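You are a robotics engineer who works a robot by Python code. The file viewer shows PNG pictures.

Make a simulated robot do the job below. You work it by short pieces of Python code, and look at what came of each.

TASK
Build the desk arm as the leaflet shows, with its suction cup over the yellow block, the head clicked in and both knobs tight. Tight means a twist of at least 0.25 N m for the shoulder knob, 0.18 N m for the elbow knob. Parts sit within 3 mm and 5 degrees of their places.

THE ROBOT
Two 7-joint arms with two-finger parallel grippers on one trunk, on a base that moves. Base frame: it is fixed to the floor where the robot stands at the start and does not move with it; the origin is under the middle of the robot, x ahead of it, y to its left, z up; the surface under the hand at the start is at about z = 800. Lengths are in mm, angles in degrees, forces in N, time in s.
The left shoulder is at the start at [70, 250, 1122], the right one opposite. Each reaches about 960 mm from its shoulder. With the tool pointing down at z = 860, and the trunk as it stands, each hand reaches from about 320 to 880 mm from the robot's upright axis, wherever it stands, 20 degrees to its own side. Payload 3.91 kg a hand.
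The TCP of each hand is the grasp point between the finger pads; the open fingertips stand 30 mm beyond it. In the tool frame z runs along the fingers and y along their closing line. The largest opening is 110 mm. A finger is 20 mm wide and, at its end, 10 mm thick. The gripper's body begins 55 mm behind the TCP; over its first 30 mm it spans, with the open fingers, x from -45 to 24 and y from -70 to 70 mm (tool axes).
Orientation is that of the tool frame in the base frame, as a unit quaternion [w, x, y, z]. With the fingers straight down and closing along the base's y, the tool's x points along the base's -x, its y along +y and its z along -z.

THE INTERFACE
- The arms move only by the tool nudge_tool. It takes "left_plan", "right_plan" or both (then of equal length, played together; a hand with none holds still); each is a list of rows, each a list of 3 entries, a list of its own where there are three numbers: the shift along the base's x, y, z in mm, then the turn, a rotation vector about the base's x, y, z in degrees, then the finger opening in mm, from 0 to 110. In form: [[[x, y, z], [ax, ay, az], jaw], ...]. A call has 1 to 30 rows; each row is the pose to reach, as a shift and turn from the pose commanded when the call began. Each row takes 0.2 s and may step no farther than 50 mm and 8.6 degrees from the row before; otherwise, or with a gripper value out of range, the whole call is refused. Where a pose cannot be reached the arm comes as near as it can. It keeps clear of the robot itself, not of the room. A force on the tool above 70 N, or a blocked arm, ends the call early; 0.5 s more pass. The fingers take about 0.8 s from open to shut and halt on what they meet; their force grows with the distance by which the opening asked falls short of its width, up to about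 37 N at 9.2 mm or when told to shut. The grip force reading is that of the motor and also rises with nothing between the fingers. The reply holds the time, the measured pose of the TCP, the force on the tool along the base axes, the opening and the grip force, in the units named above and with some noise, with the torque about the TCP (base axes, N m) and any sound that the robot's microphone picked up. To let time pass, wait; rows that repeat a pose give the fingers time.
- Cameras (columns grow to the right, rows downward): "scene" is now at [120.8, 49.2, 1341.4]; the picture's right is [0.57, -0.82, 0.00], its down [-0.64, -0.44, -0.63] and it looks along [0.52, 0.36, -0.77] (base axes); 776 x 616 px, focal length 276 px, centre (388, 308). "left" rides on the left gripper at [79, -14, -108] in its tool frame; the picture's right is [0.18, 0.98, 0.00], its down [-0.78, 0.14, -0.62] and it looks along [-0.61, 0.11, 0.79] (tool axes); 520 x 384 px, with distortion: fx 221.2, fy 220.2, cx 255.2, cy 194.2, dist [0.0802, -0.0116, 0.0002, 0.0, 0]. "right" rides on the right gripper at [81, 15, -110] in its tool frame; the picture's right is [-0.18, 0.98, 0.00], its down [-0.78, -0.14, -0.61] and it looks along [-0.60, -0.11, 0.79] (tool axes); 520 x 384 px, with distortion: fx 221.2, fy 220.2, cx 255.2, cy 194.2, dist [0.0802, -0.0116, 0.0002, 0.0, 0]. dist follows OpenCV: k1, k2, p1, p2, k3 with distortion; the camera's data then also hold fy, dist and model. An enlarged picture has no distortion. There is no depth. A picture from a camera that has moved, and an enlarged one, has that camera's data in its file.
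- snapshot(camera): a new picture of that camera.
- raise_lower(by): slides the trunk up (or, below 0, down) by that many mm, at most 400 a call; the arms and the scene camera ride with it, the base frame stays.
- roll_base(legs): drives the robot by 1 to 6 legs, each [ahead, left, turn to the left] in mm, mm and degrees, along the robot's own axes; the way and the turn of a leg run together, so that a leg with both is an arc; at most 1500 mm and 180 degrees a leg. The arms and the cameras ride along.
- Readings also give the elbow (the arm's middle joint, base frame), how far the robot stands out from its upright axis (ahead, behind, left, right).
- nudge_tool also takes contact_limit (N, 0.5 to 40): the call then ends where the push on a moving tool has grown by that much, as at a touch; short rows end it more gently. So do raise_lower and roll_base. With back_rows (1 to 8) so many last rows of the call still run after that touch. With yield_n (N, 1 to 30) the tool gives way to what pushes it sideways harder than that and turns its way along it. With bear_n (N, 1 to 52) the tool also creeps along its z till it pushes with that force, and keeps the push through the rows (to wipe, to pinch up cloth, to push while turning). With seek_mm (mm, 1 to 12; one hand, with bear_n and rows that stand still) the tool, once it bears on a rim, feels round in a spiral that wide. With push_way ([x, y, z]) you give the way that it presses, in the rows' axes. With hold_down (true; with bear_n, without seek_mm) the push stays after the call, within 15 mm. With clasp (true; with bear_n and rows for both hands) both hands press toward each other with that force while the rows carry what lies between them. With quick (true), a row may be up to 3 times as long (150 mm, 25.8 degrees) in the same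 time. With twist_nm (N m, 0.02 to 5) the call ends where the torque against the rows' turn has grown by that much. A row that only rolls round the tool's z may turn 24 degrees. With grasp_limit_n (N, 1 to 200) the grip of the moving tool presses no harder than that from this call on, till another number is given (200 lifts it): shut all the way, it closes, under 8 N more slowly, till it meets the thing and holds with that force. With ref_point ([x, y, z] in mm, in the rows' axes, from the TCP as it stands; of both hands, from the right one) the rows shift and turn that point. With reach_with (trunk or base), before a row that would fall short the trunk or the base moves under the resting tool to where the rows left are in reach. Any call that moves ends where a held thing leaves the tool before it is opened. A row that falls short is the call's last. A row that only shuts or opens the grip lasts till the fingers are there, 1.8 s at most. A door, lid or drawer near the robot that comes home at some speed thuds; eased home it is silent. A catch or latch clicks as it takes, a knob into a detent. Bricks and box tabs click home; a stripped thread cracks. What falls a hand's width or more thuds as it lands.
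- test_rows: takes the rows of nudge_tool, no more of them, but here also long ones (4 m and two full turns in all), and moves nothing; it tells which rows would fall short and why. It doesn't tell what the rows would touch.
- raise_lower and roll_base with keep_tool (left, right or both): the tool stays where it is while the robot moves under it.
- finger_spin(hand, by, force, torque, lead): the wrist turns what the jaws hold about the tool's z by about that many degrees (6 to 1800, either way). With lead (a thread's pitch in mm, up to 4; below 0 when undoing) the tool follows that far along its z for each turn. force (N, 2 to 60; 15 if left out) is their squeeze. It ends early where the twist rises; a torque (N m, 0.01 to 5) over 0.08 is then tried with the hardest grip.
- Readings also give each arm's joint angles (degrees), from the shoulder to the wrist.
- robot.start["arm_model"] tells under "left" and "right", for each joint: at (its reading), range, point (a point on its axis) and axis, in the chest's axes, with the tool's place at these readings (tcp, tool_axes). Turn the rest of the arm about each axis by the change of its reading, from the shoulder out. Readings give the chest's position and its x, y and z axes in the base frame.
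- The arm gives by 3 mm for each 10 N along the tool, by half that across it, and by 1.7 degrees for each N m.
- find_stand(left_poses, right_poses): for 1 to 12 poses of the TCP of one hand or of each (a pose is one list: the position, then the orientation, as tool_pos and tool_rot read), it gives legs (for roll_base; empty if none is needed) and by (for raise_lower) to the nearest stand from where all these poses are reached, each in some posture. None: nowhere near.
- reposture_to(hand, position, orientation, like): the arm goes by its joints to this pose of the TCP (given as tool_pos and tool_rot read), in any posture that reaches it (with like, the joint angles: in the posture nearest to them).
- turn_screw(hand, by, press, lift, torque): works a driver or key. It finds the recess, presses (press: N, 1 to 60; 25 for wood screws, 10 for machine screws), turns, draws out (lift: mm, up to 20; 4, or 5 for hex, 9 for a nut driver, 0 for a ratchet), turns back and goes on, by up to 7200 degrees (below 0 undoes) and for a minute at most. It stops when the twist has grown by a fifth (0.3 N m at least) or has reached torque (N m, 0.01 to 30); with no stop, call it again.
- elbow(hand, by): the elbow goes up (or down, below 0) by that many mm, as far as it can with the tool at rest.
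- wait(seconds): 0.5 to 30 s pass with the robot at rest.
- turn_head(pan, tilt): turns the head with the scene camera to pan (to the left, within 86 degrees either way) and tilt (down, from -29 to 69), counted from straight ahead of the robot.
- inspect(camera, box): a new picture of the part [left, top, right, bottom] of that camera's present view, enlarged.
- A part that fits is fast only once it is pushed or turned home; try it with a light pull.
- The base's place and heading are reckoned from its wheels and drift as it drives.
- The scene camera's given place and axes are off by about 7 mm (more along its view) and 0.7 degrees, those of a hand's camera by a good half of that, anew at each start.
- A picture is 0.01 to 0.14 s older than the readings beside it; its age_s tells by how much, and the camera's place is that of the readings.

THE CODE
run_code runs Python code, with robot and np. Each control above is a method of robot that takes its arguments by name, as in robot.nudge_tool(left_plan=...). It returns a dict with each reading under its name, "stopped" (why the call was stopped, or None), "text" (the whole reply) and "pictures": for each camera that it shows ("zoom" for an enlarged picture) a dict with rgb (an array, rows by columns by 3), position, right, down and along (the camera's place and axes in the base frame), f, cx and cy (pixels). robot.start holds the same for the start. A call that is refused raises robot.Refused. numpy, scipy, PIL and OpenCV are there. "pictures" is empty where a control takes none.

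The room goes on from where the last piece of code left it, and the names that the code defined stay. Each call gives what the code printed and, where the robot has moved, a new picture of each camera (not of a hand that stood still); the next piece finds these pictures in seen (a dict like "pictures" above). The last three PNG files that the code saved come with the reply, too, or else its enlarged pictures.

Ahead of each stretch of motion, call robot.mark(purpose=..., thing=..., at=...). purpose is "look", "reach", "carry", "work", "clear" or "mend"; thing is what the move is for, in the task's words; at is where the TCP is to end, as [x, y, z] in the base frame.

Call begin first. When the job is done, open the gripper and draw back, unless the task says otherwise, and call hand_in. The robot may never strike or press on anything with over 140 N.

Request:
begin()

```text
The code runs in /workdir/runs/start0.
time: 0.0
left_tool_pos: [355.2, 479.0, 1195.1]
left_tool_rot: [-0.001, 0.0, 1.0, 0.0]
left_contact_force: [-0.2, 0.1, -0.1]
left_moment: [-0.01, 0.0, -0.01]
left_width: 109.8
left_grasp_force: 0.1
left_joint angles: [23.6, 121.1, -1.0, 114.9, 126.7, -98.6, 20.9]
left_elbow: [5.7, 592.8, 1317.9]
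right_tool_pos: [419.0, 72.6, 1137.2]
right_tool_rot: [0.0, 0.001, 1.0, 0.0]
right_contact_force: [-0.1, 0.0, 0.0]
right_moment: [0.01, -0.01, 0.01]
right_width: 110.0
right_grasp_force: 0.0
right_joint angles: [95.2, 3.7, -63.1, 102.4, 101.7, -115.1, 102.5]
right_elbow: [466.0, -256.6, 1165.5]
trunk travel left (down, up): [-557.0, 383.0]
robot x, y, heading: [0.3, -0.4, 0.0]
stands out: [537.0, 290.0, 679.0, 330.0]
chest position: [2.3, 2.3, 1122.4]
chest axes: [[1.0, 0.0, -0.0028], [0.0, 1.0, -0.0019], [0.0028, 0.0019, 1.0]]
head pan, tilt: [34.8, 50.5]
at 0 s; pictures: scene, right, left
```

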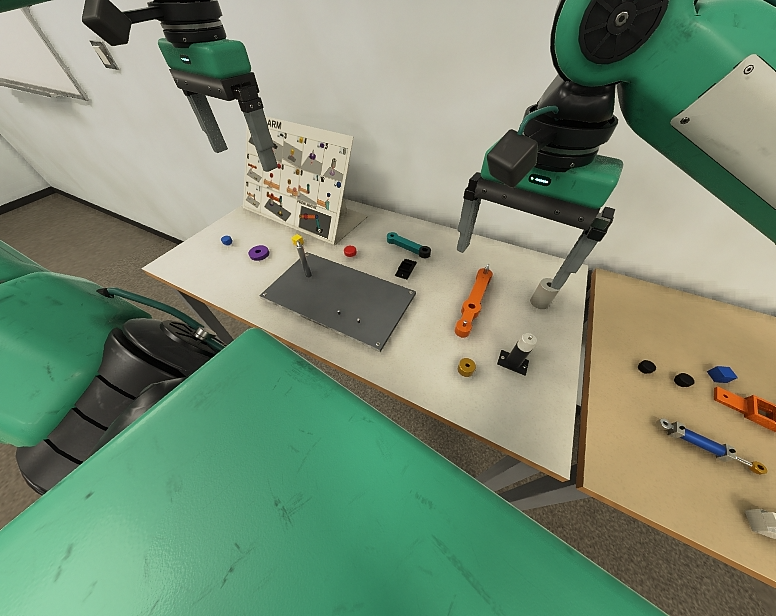

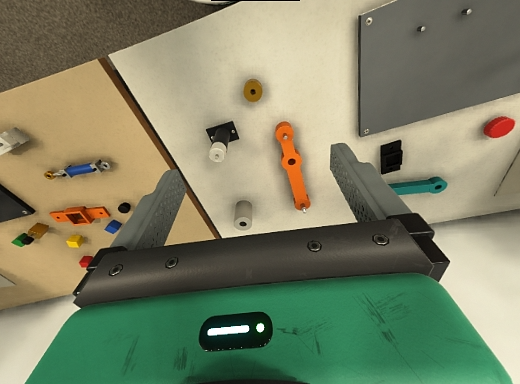

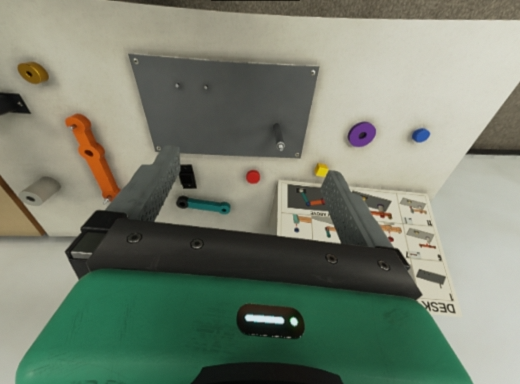

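```python
from PIL import Image
import cv2
def save(p,name,rot=False,sc=1):
    im=Image.fromarray(p['rgb'] if isinstance(p,dict) else p)
    if rot: im=im.rotate(180)
    if sc!=1: im=im.resize((int(im.width*sc),int(im.height*sc)),Image.LANCZOS)
    im.save(name)
r=robot.inspect(camera='scene',box=[230,110,370,250])
print(r['text']); z=r['pictures']['zoom']; print({k:v for k,v in z.items() if k!='rgb'}, z['rgb'].shape)
save(z,'a.png')
r=robot.inspect(camera='left',box=[270,170,470,330])
z=r['pictures']['zoom'];save(z,'b.png',rot=True)
print(robot.start.keys())
```

```text
4.40 times; it has an f, cx and cy of its own
{'position': array([ 120.8,   49.2, 1341.4]), 'right': array([ 0.5701, -0.8216,  0.    ]), 'down': array([-0.6361, -0.4414, -0.6329]), 'along': array([ 0.52  ,  0.3608, -0.7743]), 'f': 1215.0, 'cx': 775.2, 'cy': 871.2, 'age_s': 0.037} (616, 776, 3)
dict_keys(['stopped', 'text', 'time', 'left_tool_pos', 'left_tool_rot', 'left_contact_force', 'left_moment', 'left_width', 'left_grasp_force', 'left_joint angles', 'left_elbow', 'right_tool_pos', 'right_tool_rot', 'right_contact_force', 'right_moment', 'right_width', 'right_grasp_force', 'right_joint angles', 'right_elbow', 'trunk travel left (down, up)', 'robot x, y, heading', 'stands out', 'chest position', 'chest axes', 'head pan, tilt', 'pictures', 'arm_model'])
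at 0 s; pictures: a.png, b.png
```

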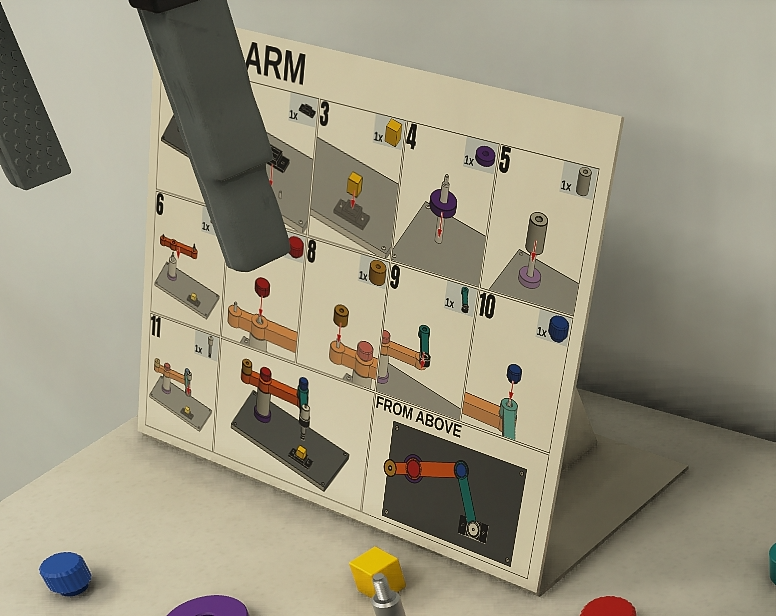

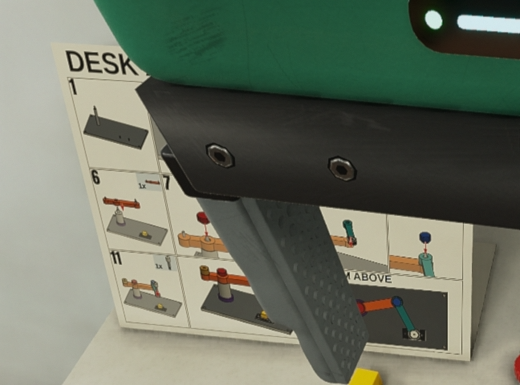

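```python
def zoom(cam,box,name=None,rot=False,sc=1):
    r=robot.inspect(camera=cam,box=[float(b) for b in box]); z=r['pictures']['zoom']
    if name: save(z,name,rot,sc)
    return z
z1=zoom('scene',[240,125,305,180],'a.png',sc=1.5)
z2=zoom('scene',[288,135,353,190],'b.png',sc=1.5)
z3=zoom('scene',[240,160,305,225],'c.png',sc=1.5)
print(z1['f'])
```

```text
3092.8
at 0 s; pictures: a.png, b.png, c.png
```

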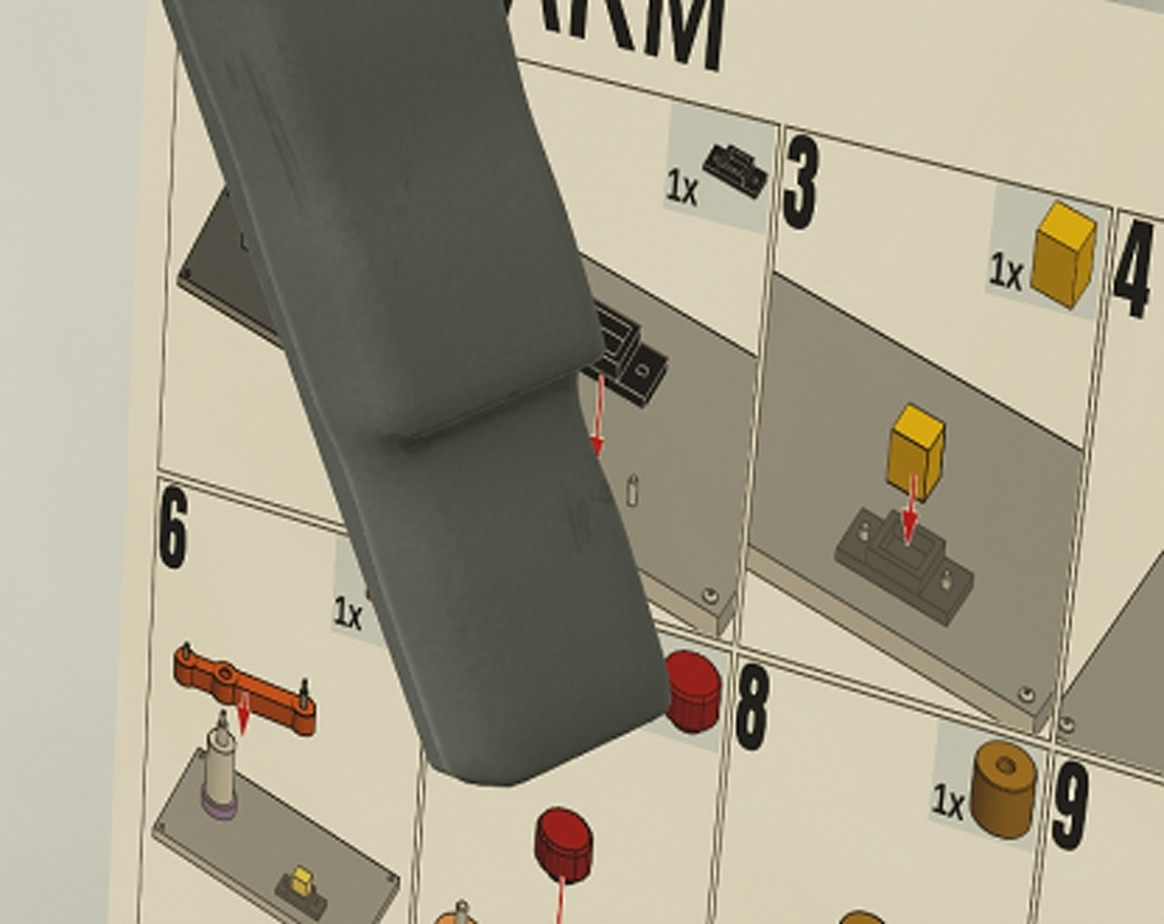

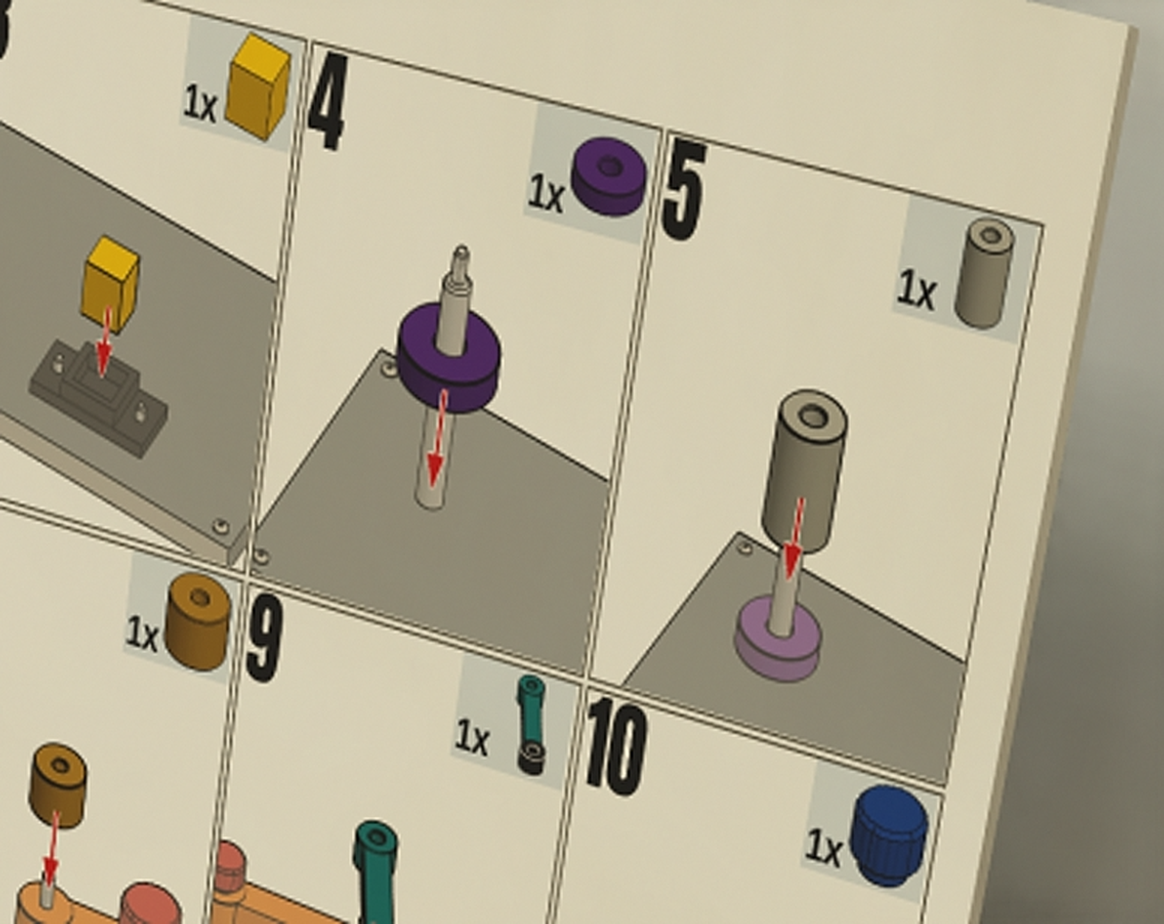

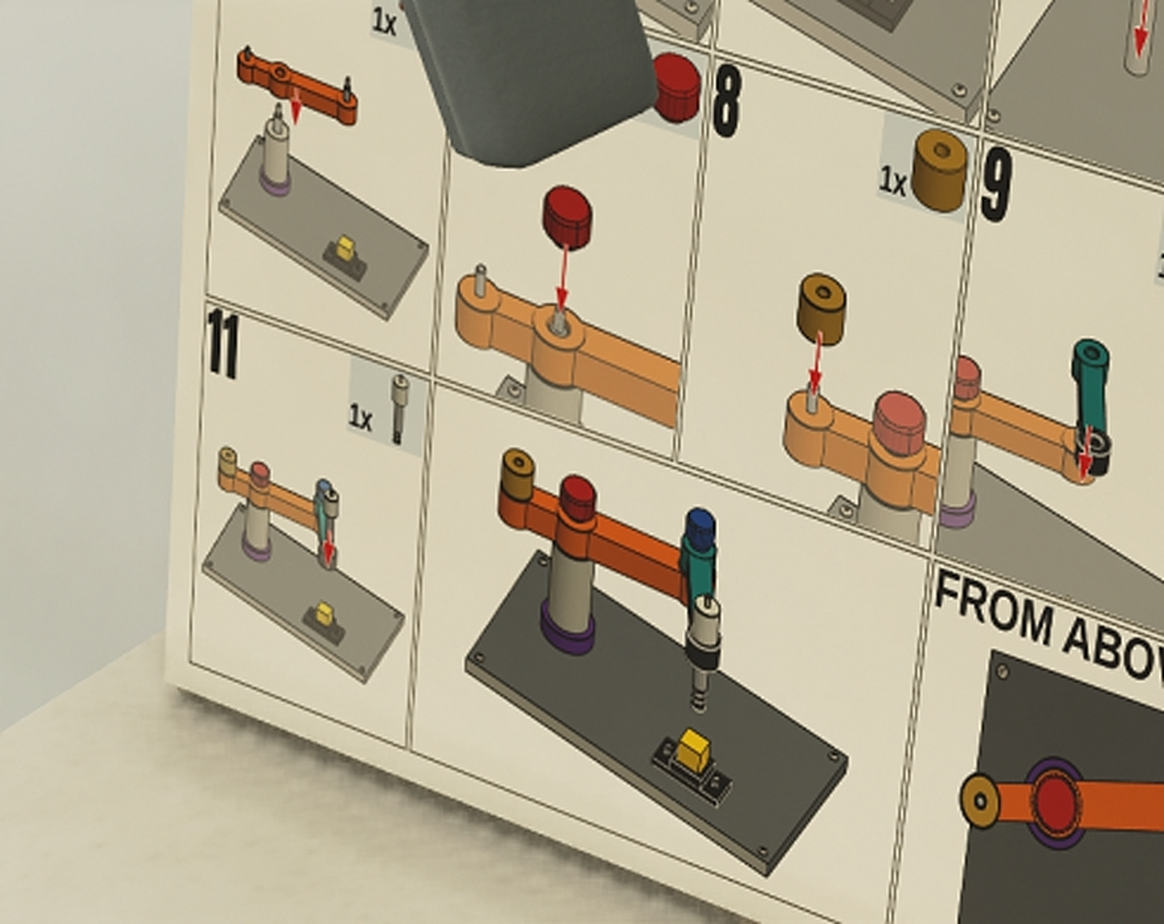

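```python
z4=zoom('scene',[285,175,350,245],'a.png',sc=1.5)
z5=zoom('scene',[205,215,365,345],'b.png',sc=1.5)
z6=zoom('scene',[320,215,450,355],'c.png',sc=1.5)
```

```text
at 0 s; pictures: a.png, b.png, c.png
```

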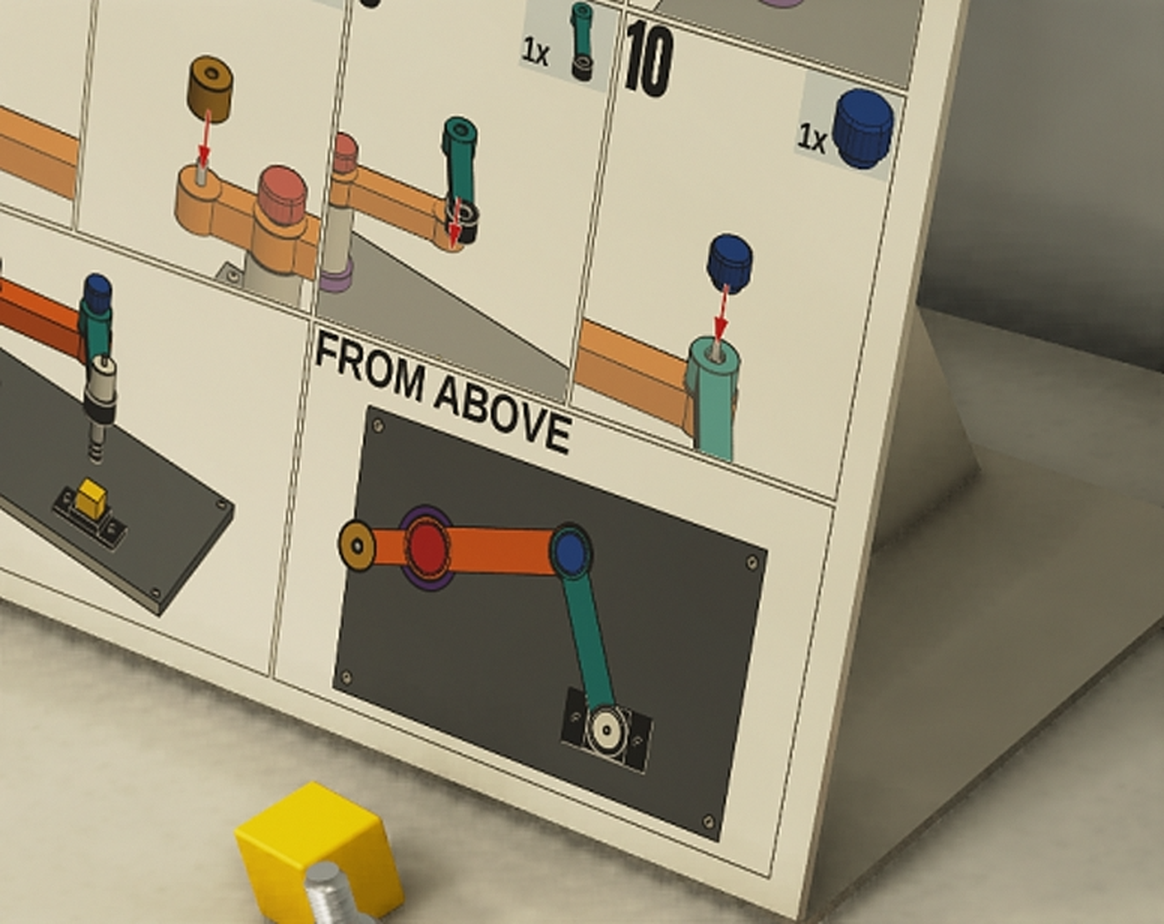

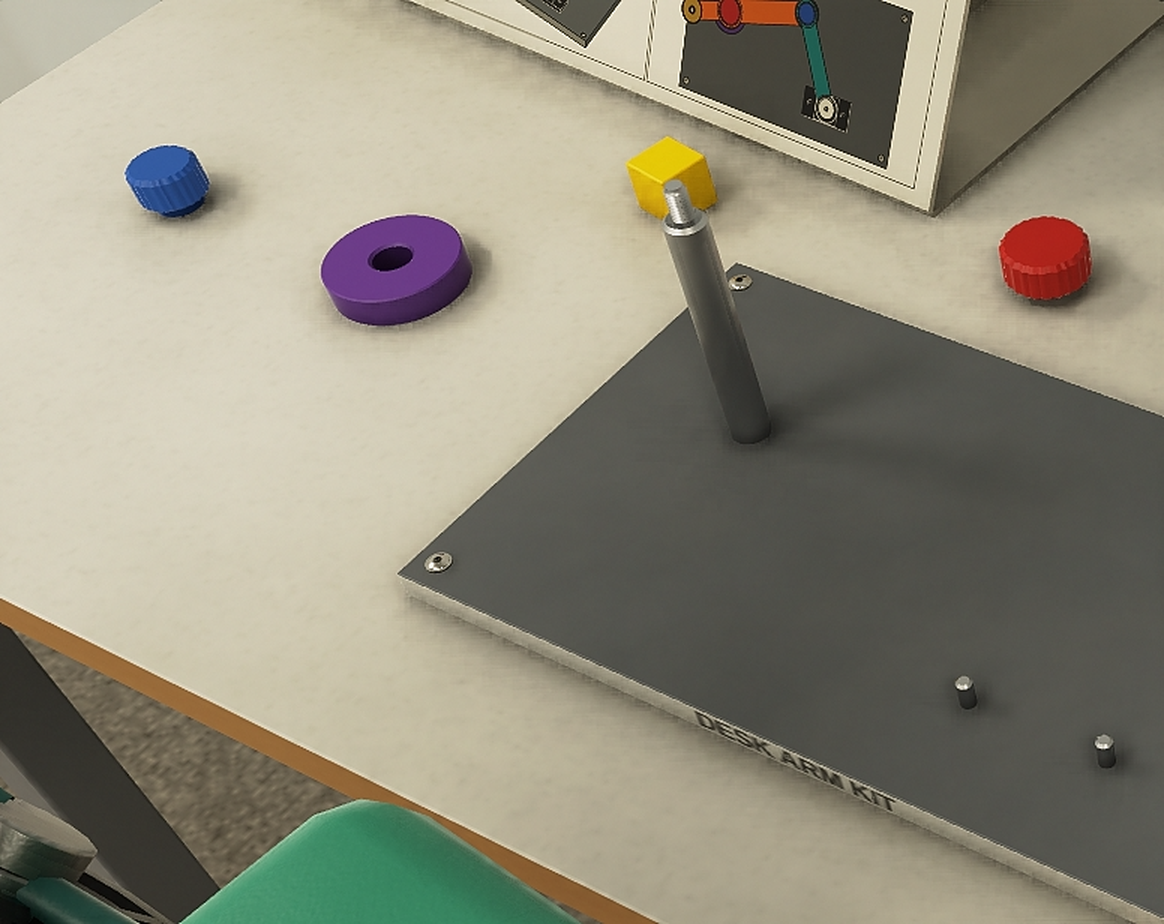

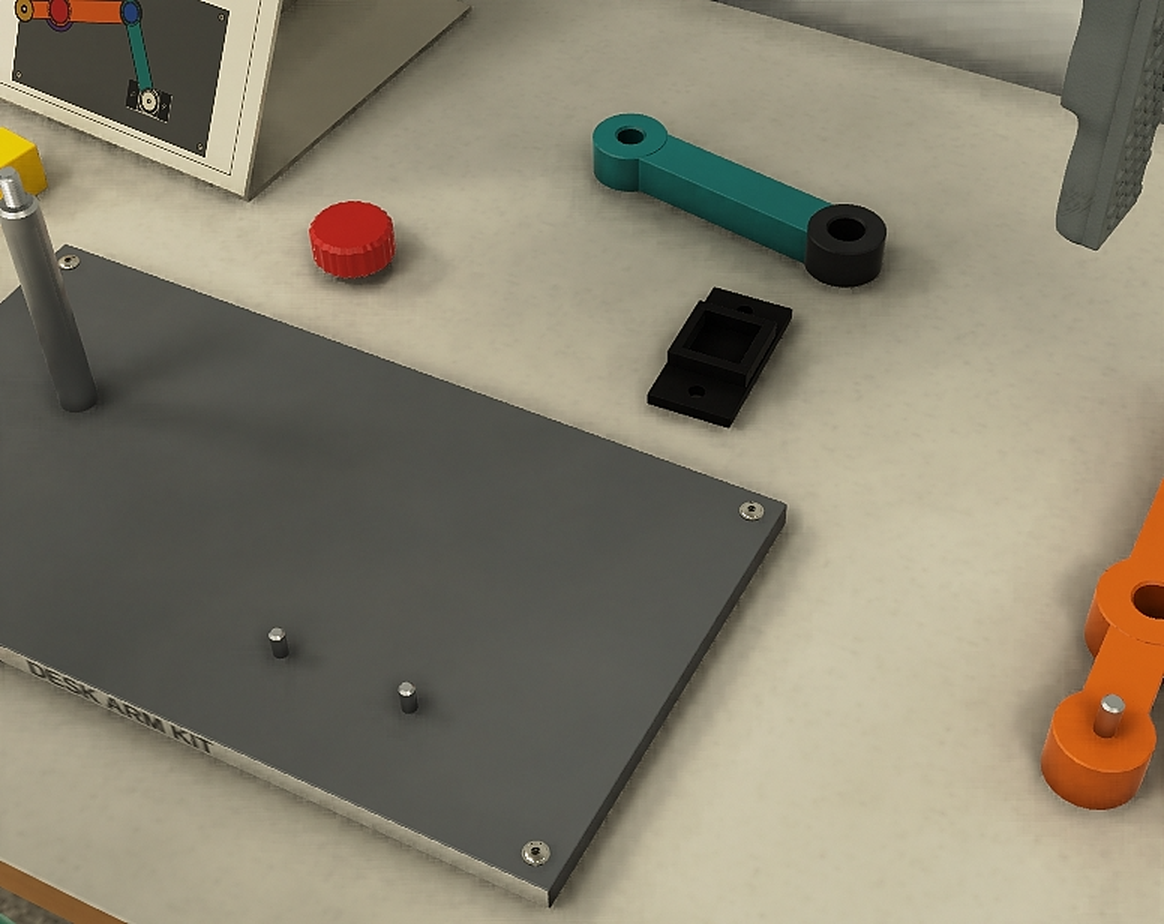

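```python
z7=zoom('scene',[435,255,575,385],'a.png',sc=1.5)
z8=zoom('right',[185,70,335,240],'b.png',sc=2,rot=True)
z9=zoom('right',[360,100,520,220],'c.png',sc=2,rot=True)
```

```text
at 0 s; pictures: a.png, b.png, c.png
```

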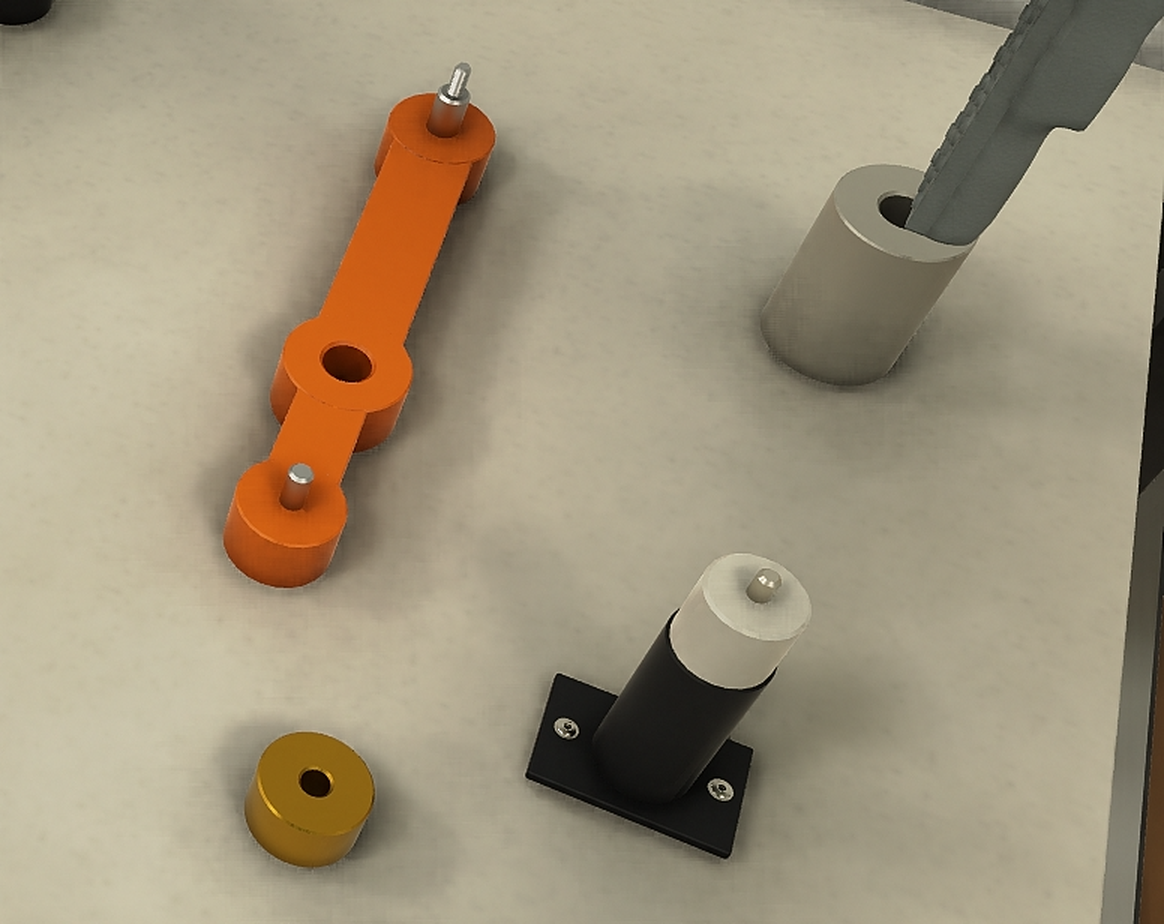

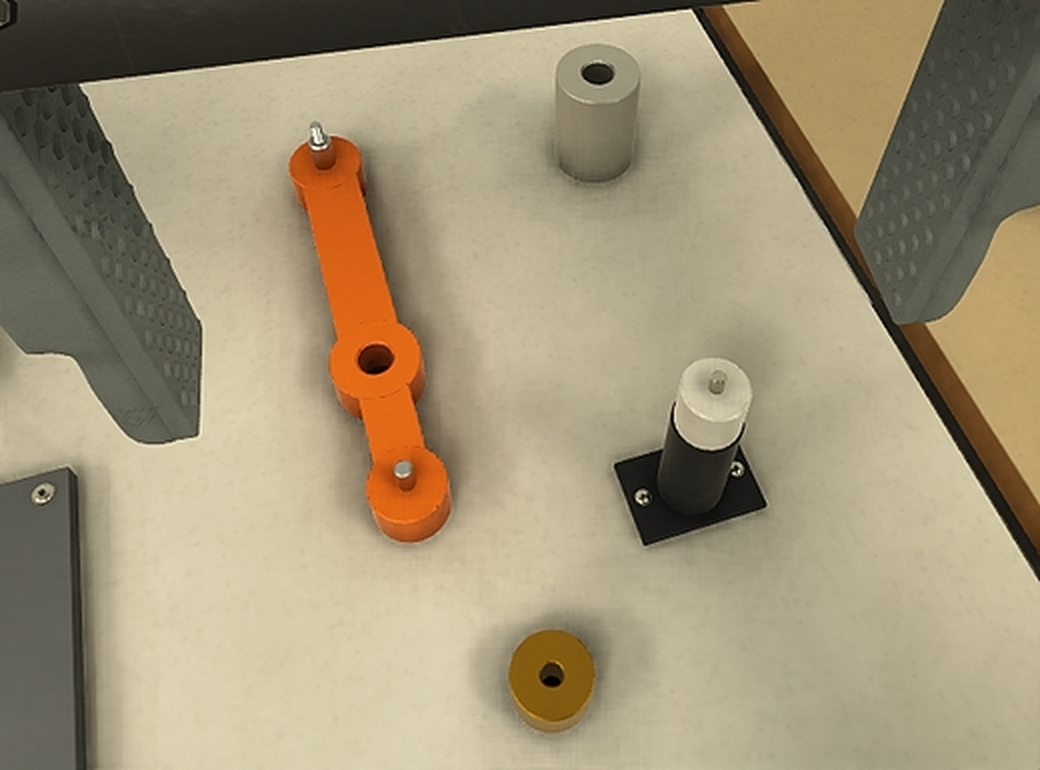

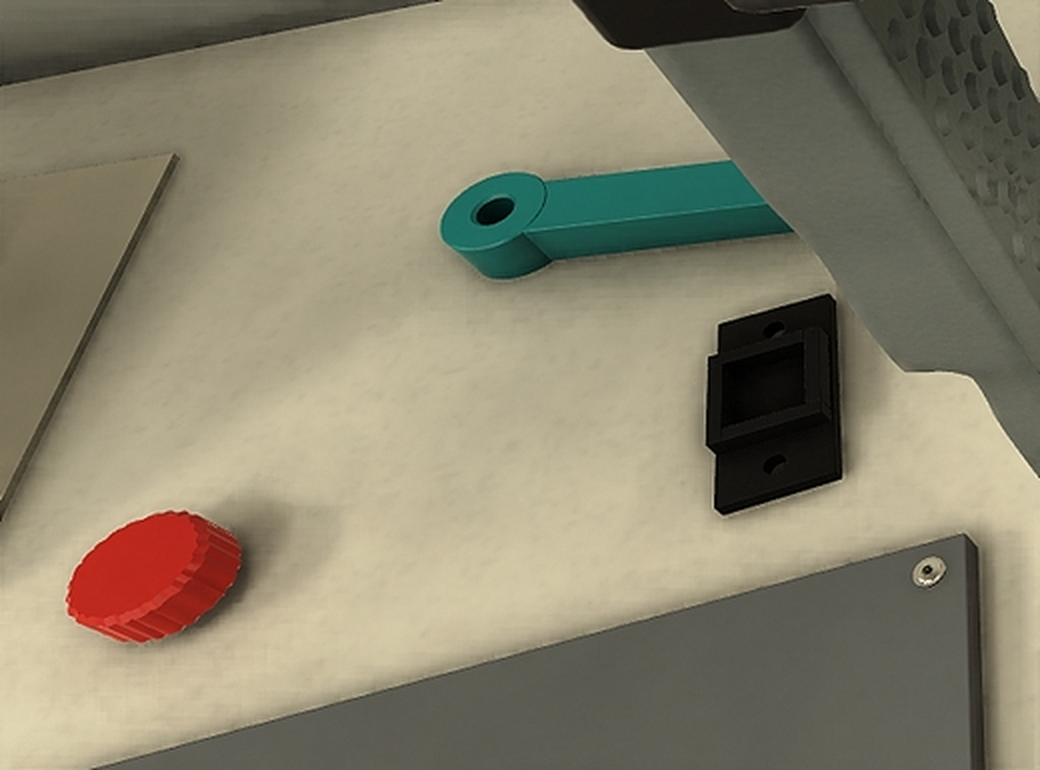

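```python
from scipy.spatial.transform import Rotation as Rot
from scipy.optimize import least_squares
np.set_printoptions(precision=2,suppress=True,linewidth=150)
def camR(p):
    R=np.array([p['right'],p['down'],p['along']],float).T
    u,s,vt=np.linalg.svd(R); return u@vt
def ray(p,uv):
    fy=p.get('fy',p['f'])
    if p.get('dist') is not None:
        K=np.array([[p['f'],0,p['cx']],[0,fy,p['cy']],[0,0,1.]])
        x,y=cv2.undistortPoints(np.array([[uv]],float),K,np.array(p['dist'],float))[0,0]
    else: x,y=(uv[0]-p['cx'])/p['f'],(uv[1]-p['cy'])/fy
    d=camR(p)@np.array([x,y,1.]); return np.array(p['position'],float),d/np.linalg.norm(d)
def onz(p,uv,z):
    o,d=ray(p,uv); return o+d*(z-o[2])/d[2]
def proj(p,X):
    X=np.atleast_2d(np.array(X,float)); c=(X-np.array(p['position']))@camR(p)
    x=c[:,0]/c[:,2]; y=c[:,1]/c[:,2]
    if p.get('dist') is not None:
        k1,k2,p1,p2,k3=p['dist']; r2=x*x+y*y; g=1+k1*r2+k2*r2**2+k3*r2**3
        x,y=x*g+2*p1*x*y+p2*(r2+2*x*x), y*g+p1*(r2+2*y*y)+2*p2*x*y
    o=np.stack([p['f']*x+p['cx'],p.get('fy',p['f'])*y+p['cy']],1)
    return o[0] if len(o)==1 else o
def tri(obs):
    A=np.zeros((3,3));b=np.zeros(3);rs=[]
    for p,uv in obs:
        o,d=ray(p,uv);M=np.eye(3)-np.outer(d,d);A+=M;b+=M@o;rs.append((o,M))
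    X=np.linalg.solve(A,b);return X,[round(float(np.linalg.norm(M@(X-o))),2) for o,M in rs]
S=robot.start['pictures']
for k in S: print(k,{a:b for a,b in S[k].items() if a!='rgb'})
def h(u,v,s=1.5): return (u/s,v/s)
pts={'blue':(z5,h(165,165),822),'purple':(z5,h(391,257),812),'block':(z5,h(668,160),825),'postbase':(z5,h(750,430),808),
's_nl':(z5,h(438,561),810),'s_fl':(z5,h(740,281),810),'s_fr':(z6,h(751,510),810),'s_nr':(z6,h(535,851),810),
'pin1':(z6,h(277,633),820),'pin2':(z6,h(407,688),820),'red':(z6,h(352,225),822),'fa_e':(z6,h(630,135),816),'fa_h':(z6,h(846,228),820),
'nest':(z6,h(722,335),812),'ua_s':(z7,h(346,362),820),'ua_e':(z7,h(443,128),820),'ua_c':(z7,h(292,500),820),'sleeve':(z7,h(903,210),860),
'weight':(z7,h(316,781),825),'head':(z7,h(758,596),890),'hs1':(z7,h(566,727),805),'hs2':(z7,h(721,789),805)}
P0={k:onz(*v) for k,v in pts.items()}
for k,v in P0.items(): print(k,v,proj(S['left'],v),proj(S['right'],v))
print(robot.start['arm_model'])
```

```text
scene {'position': array([ 120.8,   49.2, 1341.4]), 'right': array([ 0.57, -0.82,  0.  ]), 'down': array([-0.64, -0.44, -0.63]), 'along': array([ 0.52,  0.36, -0.77]), 'f': 276.1, 'cx': 388.0, 'cy': 308.0, 'age_s': 0.037}
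right {'position': array([ 335.9,   89.5, 1247.7]), 'right': array([ 0.18,  0.98, -0.  ]), 'down': array([ 0.78, -0.14,  0.61]), 'along': array([ 0.6 , -0.11, -0.79]), 'f': 221.2, 'cx': 255.2, 'cy': 194.2, 'fy': 220.2, 'dist': array([ 0.08, -0.01,  0.  ,  0.  ,  0.  ]), 'model': 'radial', 'age_s': 0.039}
left {'position': array([ 277. ,  466.1, 1301.6]), 'right': array([-0.18,  0.98, -0.  ]), 'down': array([0.78, 0.14, 0.61]), 'along': array([ 0.6 ,  0.11, -0.79]), 'f': 221.2, 'cx': 255.2, 'cy': 194.2, 'fy': 220.2, 'dist': array([ 0.08, -0.01,  0.  ,  0.  ,  0.  ]), 'model': 'radial', 'age_s': 0.046}
blue [414.16 855.28 822.  ] [419.24 133.5 ] [785.68 -17.56]
purple [435.49 738.18 812.  ] [361.02 132.92] [745.03 -14.76]
block [537.74 676.23 825.  ] [319.4  170.03] [647.71  76.21]
postbase [449.34 543.84 808.  ] [275.55 124.18] [570.95  28.92]
s_nl [334.16 586.36 810.  ] [311.64  69.25] [677.36 -98.01]
s_fl [509.24 609.05 810.  ] [295.81 152.91] [596.77  64.28]
s_fr [554.78 278.6  810.  ] [156.78 147.09] [366.86 132.2 ]
s_nr [379.04 256.06 810.  ] [133.34  58.18] [368.67  23.93]
pin1 [395.66 384.75 820.  ] [203.56  84.96] [467.54  13.33]
pin2 [403.09 329.86 820.  ] [174.6   82.98] [422.12  30.88]
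red [590.07 510.37 822.  ] [250.5  176.82] [502.09 128.26]
fa_e [722.19 450.21 816.  ] [222.87 209.56] [438.63 187.3 ]
fa_h [716.1  329.45 820.  ] [179.92 203.39] [382.48 193.63]
nest [632.58 341.58 812.  ] [184.68 178.33] [393.55 160.89]
ua_s [593.55 126.97 820.  ] [ 87.   152.34] [292.82 163.41]
ua_e [723.08 144.45 820.  ] [108.22 196.24] [303.56 205.92]
ua_c [529.01 117.32 820.  ] [ 72.7  124.46] [285.75 136.77]
sleeve [727.98  -7.05 860.  ] [ 29.55 199.41] [245.16 225.93]
weight [436.6  68.1 825. ] [21.11 69.62] [253.5  93.5]
head [516.95  -9.73 890.  ] [-41.9  117.13] [219.17 158.28]
hs1 [509.75  13.29 805.  ] [ 14.88 101.98] [234.07 133.63]
hs2 [515.91 -32.53 805.  ] [-11.23 100.01] [213.66 139.98]
{'left': {'at': [23.59, 121.08, -0.99, 114.95, 126.68, -98.61, 20.9], 'range': [[-66.0, 170.0], [-23.0, 147.0], [-147.0, 147.0], [2.0, 144.0], [-164.0, 164.0], [-115.0, 115.0], [-172.0, 172.0]], 'point': [[66.9, 172.3, 0.8], [66.9, 247.9, 1.0], [42.0, 350.5, 57.9], [2.2, 590.2, 198.4], [115.5, 564.0, 228.4], [347.7, 475.0, 266.8], [347.9, 475.2, 211.8]], 'axis': [[0.0, -1.0, -0.0019], [0.9153, -0.0008, 0.4027], [0.2079, -0.8556, -0.4741], [0.329, 0.5176, -0.7898], [-0.9229, 0.3535, -0.1528], [-0.357, -0.9341, -0.0045], [-0.0046, -0.0031, 1.0]], 'slides': [False, False, False, False, False, False, False], 'tcp': [348.5, 475.6, 76.8], 'tool_axes': [[-1.0, 0.0003, -0.0046], [0.0002, 1.0, 0.0031], [0.0046, 0.0031, -1.0]]}, 'right': {'at': [95.16, 3.72, -63.14, 102.43, 101.7, -115.13, 102.54], 'range': [[-66.0, 170.0], [-23.0, 147.0], [-147.0, 147.0], [2.0, 144.0], [-164.0, 164.0], [-115.0, 115.0], [-172.0, 172.0]], 'point': [[66.9, -176.5, 0.2], [66.9, -252.1, 0.0], [186.1, -259.9, 11.1], [464.7, -260.4, 46.1], [460.6, -153.3, 100.4], [410.7, 68.7, 207.6], [410.9, 68.9, 152.6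]], 'axis': [[0.0, -1.0, -0.0019], [0.0927, 0.0019, -0.9957], [0.9936, -0.065, 0.0924], [-0.1118, -0.4525, 0.8847], [-0.1985, 0.8825, 0.4263], [0.9761, 0.2171, 0.0052], [0.0047, 0.003, -1.0]], 'slides': [False, False, False, False, False, False, False], 'tcp': [411.6, 69.3, 17.6], 'tool_axes': [[-1.0, 0.0001, -0.0047], [0.0001, 1.0, 0.003], [0.0047, 0.003, -1.0]]}}
at 0 s; pictures: none, as the robot has not moved
```

```python
from PIL import ImageDraw
state=dict(robot.start)
def q2R(q): return Rot.from_quat([q[1],q[2],q[3],q[0]]).as_matrix()
def R2q(R):
    q=Rot.from_matrix(R).as_quat(); return [q[3],q[0],q[1],q[2]]
def snap(cam): 
    r=robot.snapshot(camera=cam); return r['pictures'][cam]
def zat(cam,X,mag=6,base=None):
    base=base or snap(cam)
    H,W=base['rgb'].shape[:2]
    u,v=proj(base,X)
    if not(0<=u<W and 0<=v<H): return None
    w,hh=W/mag/2,H/mag/2
    u=min(max(u,w),W-w);v=min(max(v,hh),H-hh)
    z=zoom(cam,[u-w,v-hh,u+w,v+hh]); z['cam']=cam
    return z
def crop(z,X,half=100,out=300,gamma=1.0,marks=None):
    u,v=proj(z,X); s=out/(2*half)
    M=np.array([[s,0,out/2-s*u],[0,s,out/2-s*v]])
    im=cv2.warpAffine(z['rgb'],M,(out,out),flags=cv2.INTER_CUBIC)
    if gamma!=1: im=(255*(im/255.)**gamma).astype(np.uint8)
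    if marks is not None:
        for m in np.atleast_2d(marks):
            a=M@np.array([m[0],m[1],1]); cv2.circle(im,(int(a[0]*16),int(a[1]*16)),12,(0,255,0),-1,cv2.LINE_AA,4)
    return im
def montage(ims,name,cols=4,labels=None):
    H=max(i.shape[0] for i in ims);W=max(i.shape[1] for i in ims);rows=(len(ims)+cols-1)//cols
    M=np.zeros((rows*H,cols*W,3),np.uint8)
    for k,i in enumerate(ims):
        i=np.ascontiguousarray(i.copy())
        if labels: cv2.putText(i,labels[k],(3,14),cv2.FONT_HERSHEY_SIMPLEX,0.5,(255,0,255),1,cv2.LINE_AA)
        M[(k//cols)*H:(k//cols)*H+i.shape[0],(k%cols)*W:(k%cols)*W+i.shape[1]]=i
    Image.fromarray(M).save(name)
r=robot.snapshot(camera='left'); print(r.keys(), r['text'])
P0['posttop']=np.array([449.3,543.8,915.])
Z0={}
for cam,fn in zip(['scene','left','right'],'abc'):
    ims=[];lab=[]
    for k,X in P0.items():
        z=zat(cam,X,base=S[cam])
        if z is None: continue
        Z0[cam,k]=z
        d=np.linalg.norm(X-z['position'])
        ims.append(crop(z,X,half=45*z['f']/d,out=240));lab.append(k)
    montage(ims,fn+'.png',cols=6,labels=lab)
print([ (Z0['left',k]['position'],Z0['left',k]['along']*100) for k in ['pin1','pin2','red']])
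```

```text
dict_keys(['stopped', 'text', 'taken', 'pictures']) taken
[(array([ 277. ,  466.1, 1301.6]), array([ 60.43,  10.93, -78.92])), (array([ 277. ,  466.1, 1301.6]), array([ 60.43,  10.93, -78.92])), (array([ 277. ,  466.1, 1301.6]), array([ 60.43,  10.93, -78.92]))]
at 0 s; pictures: a.png, b.png, c.png
```

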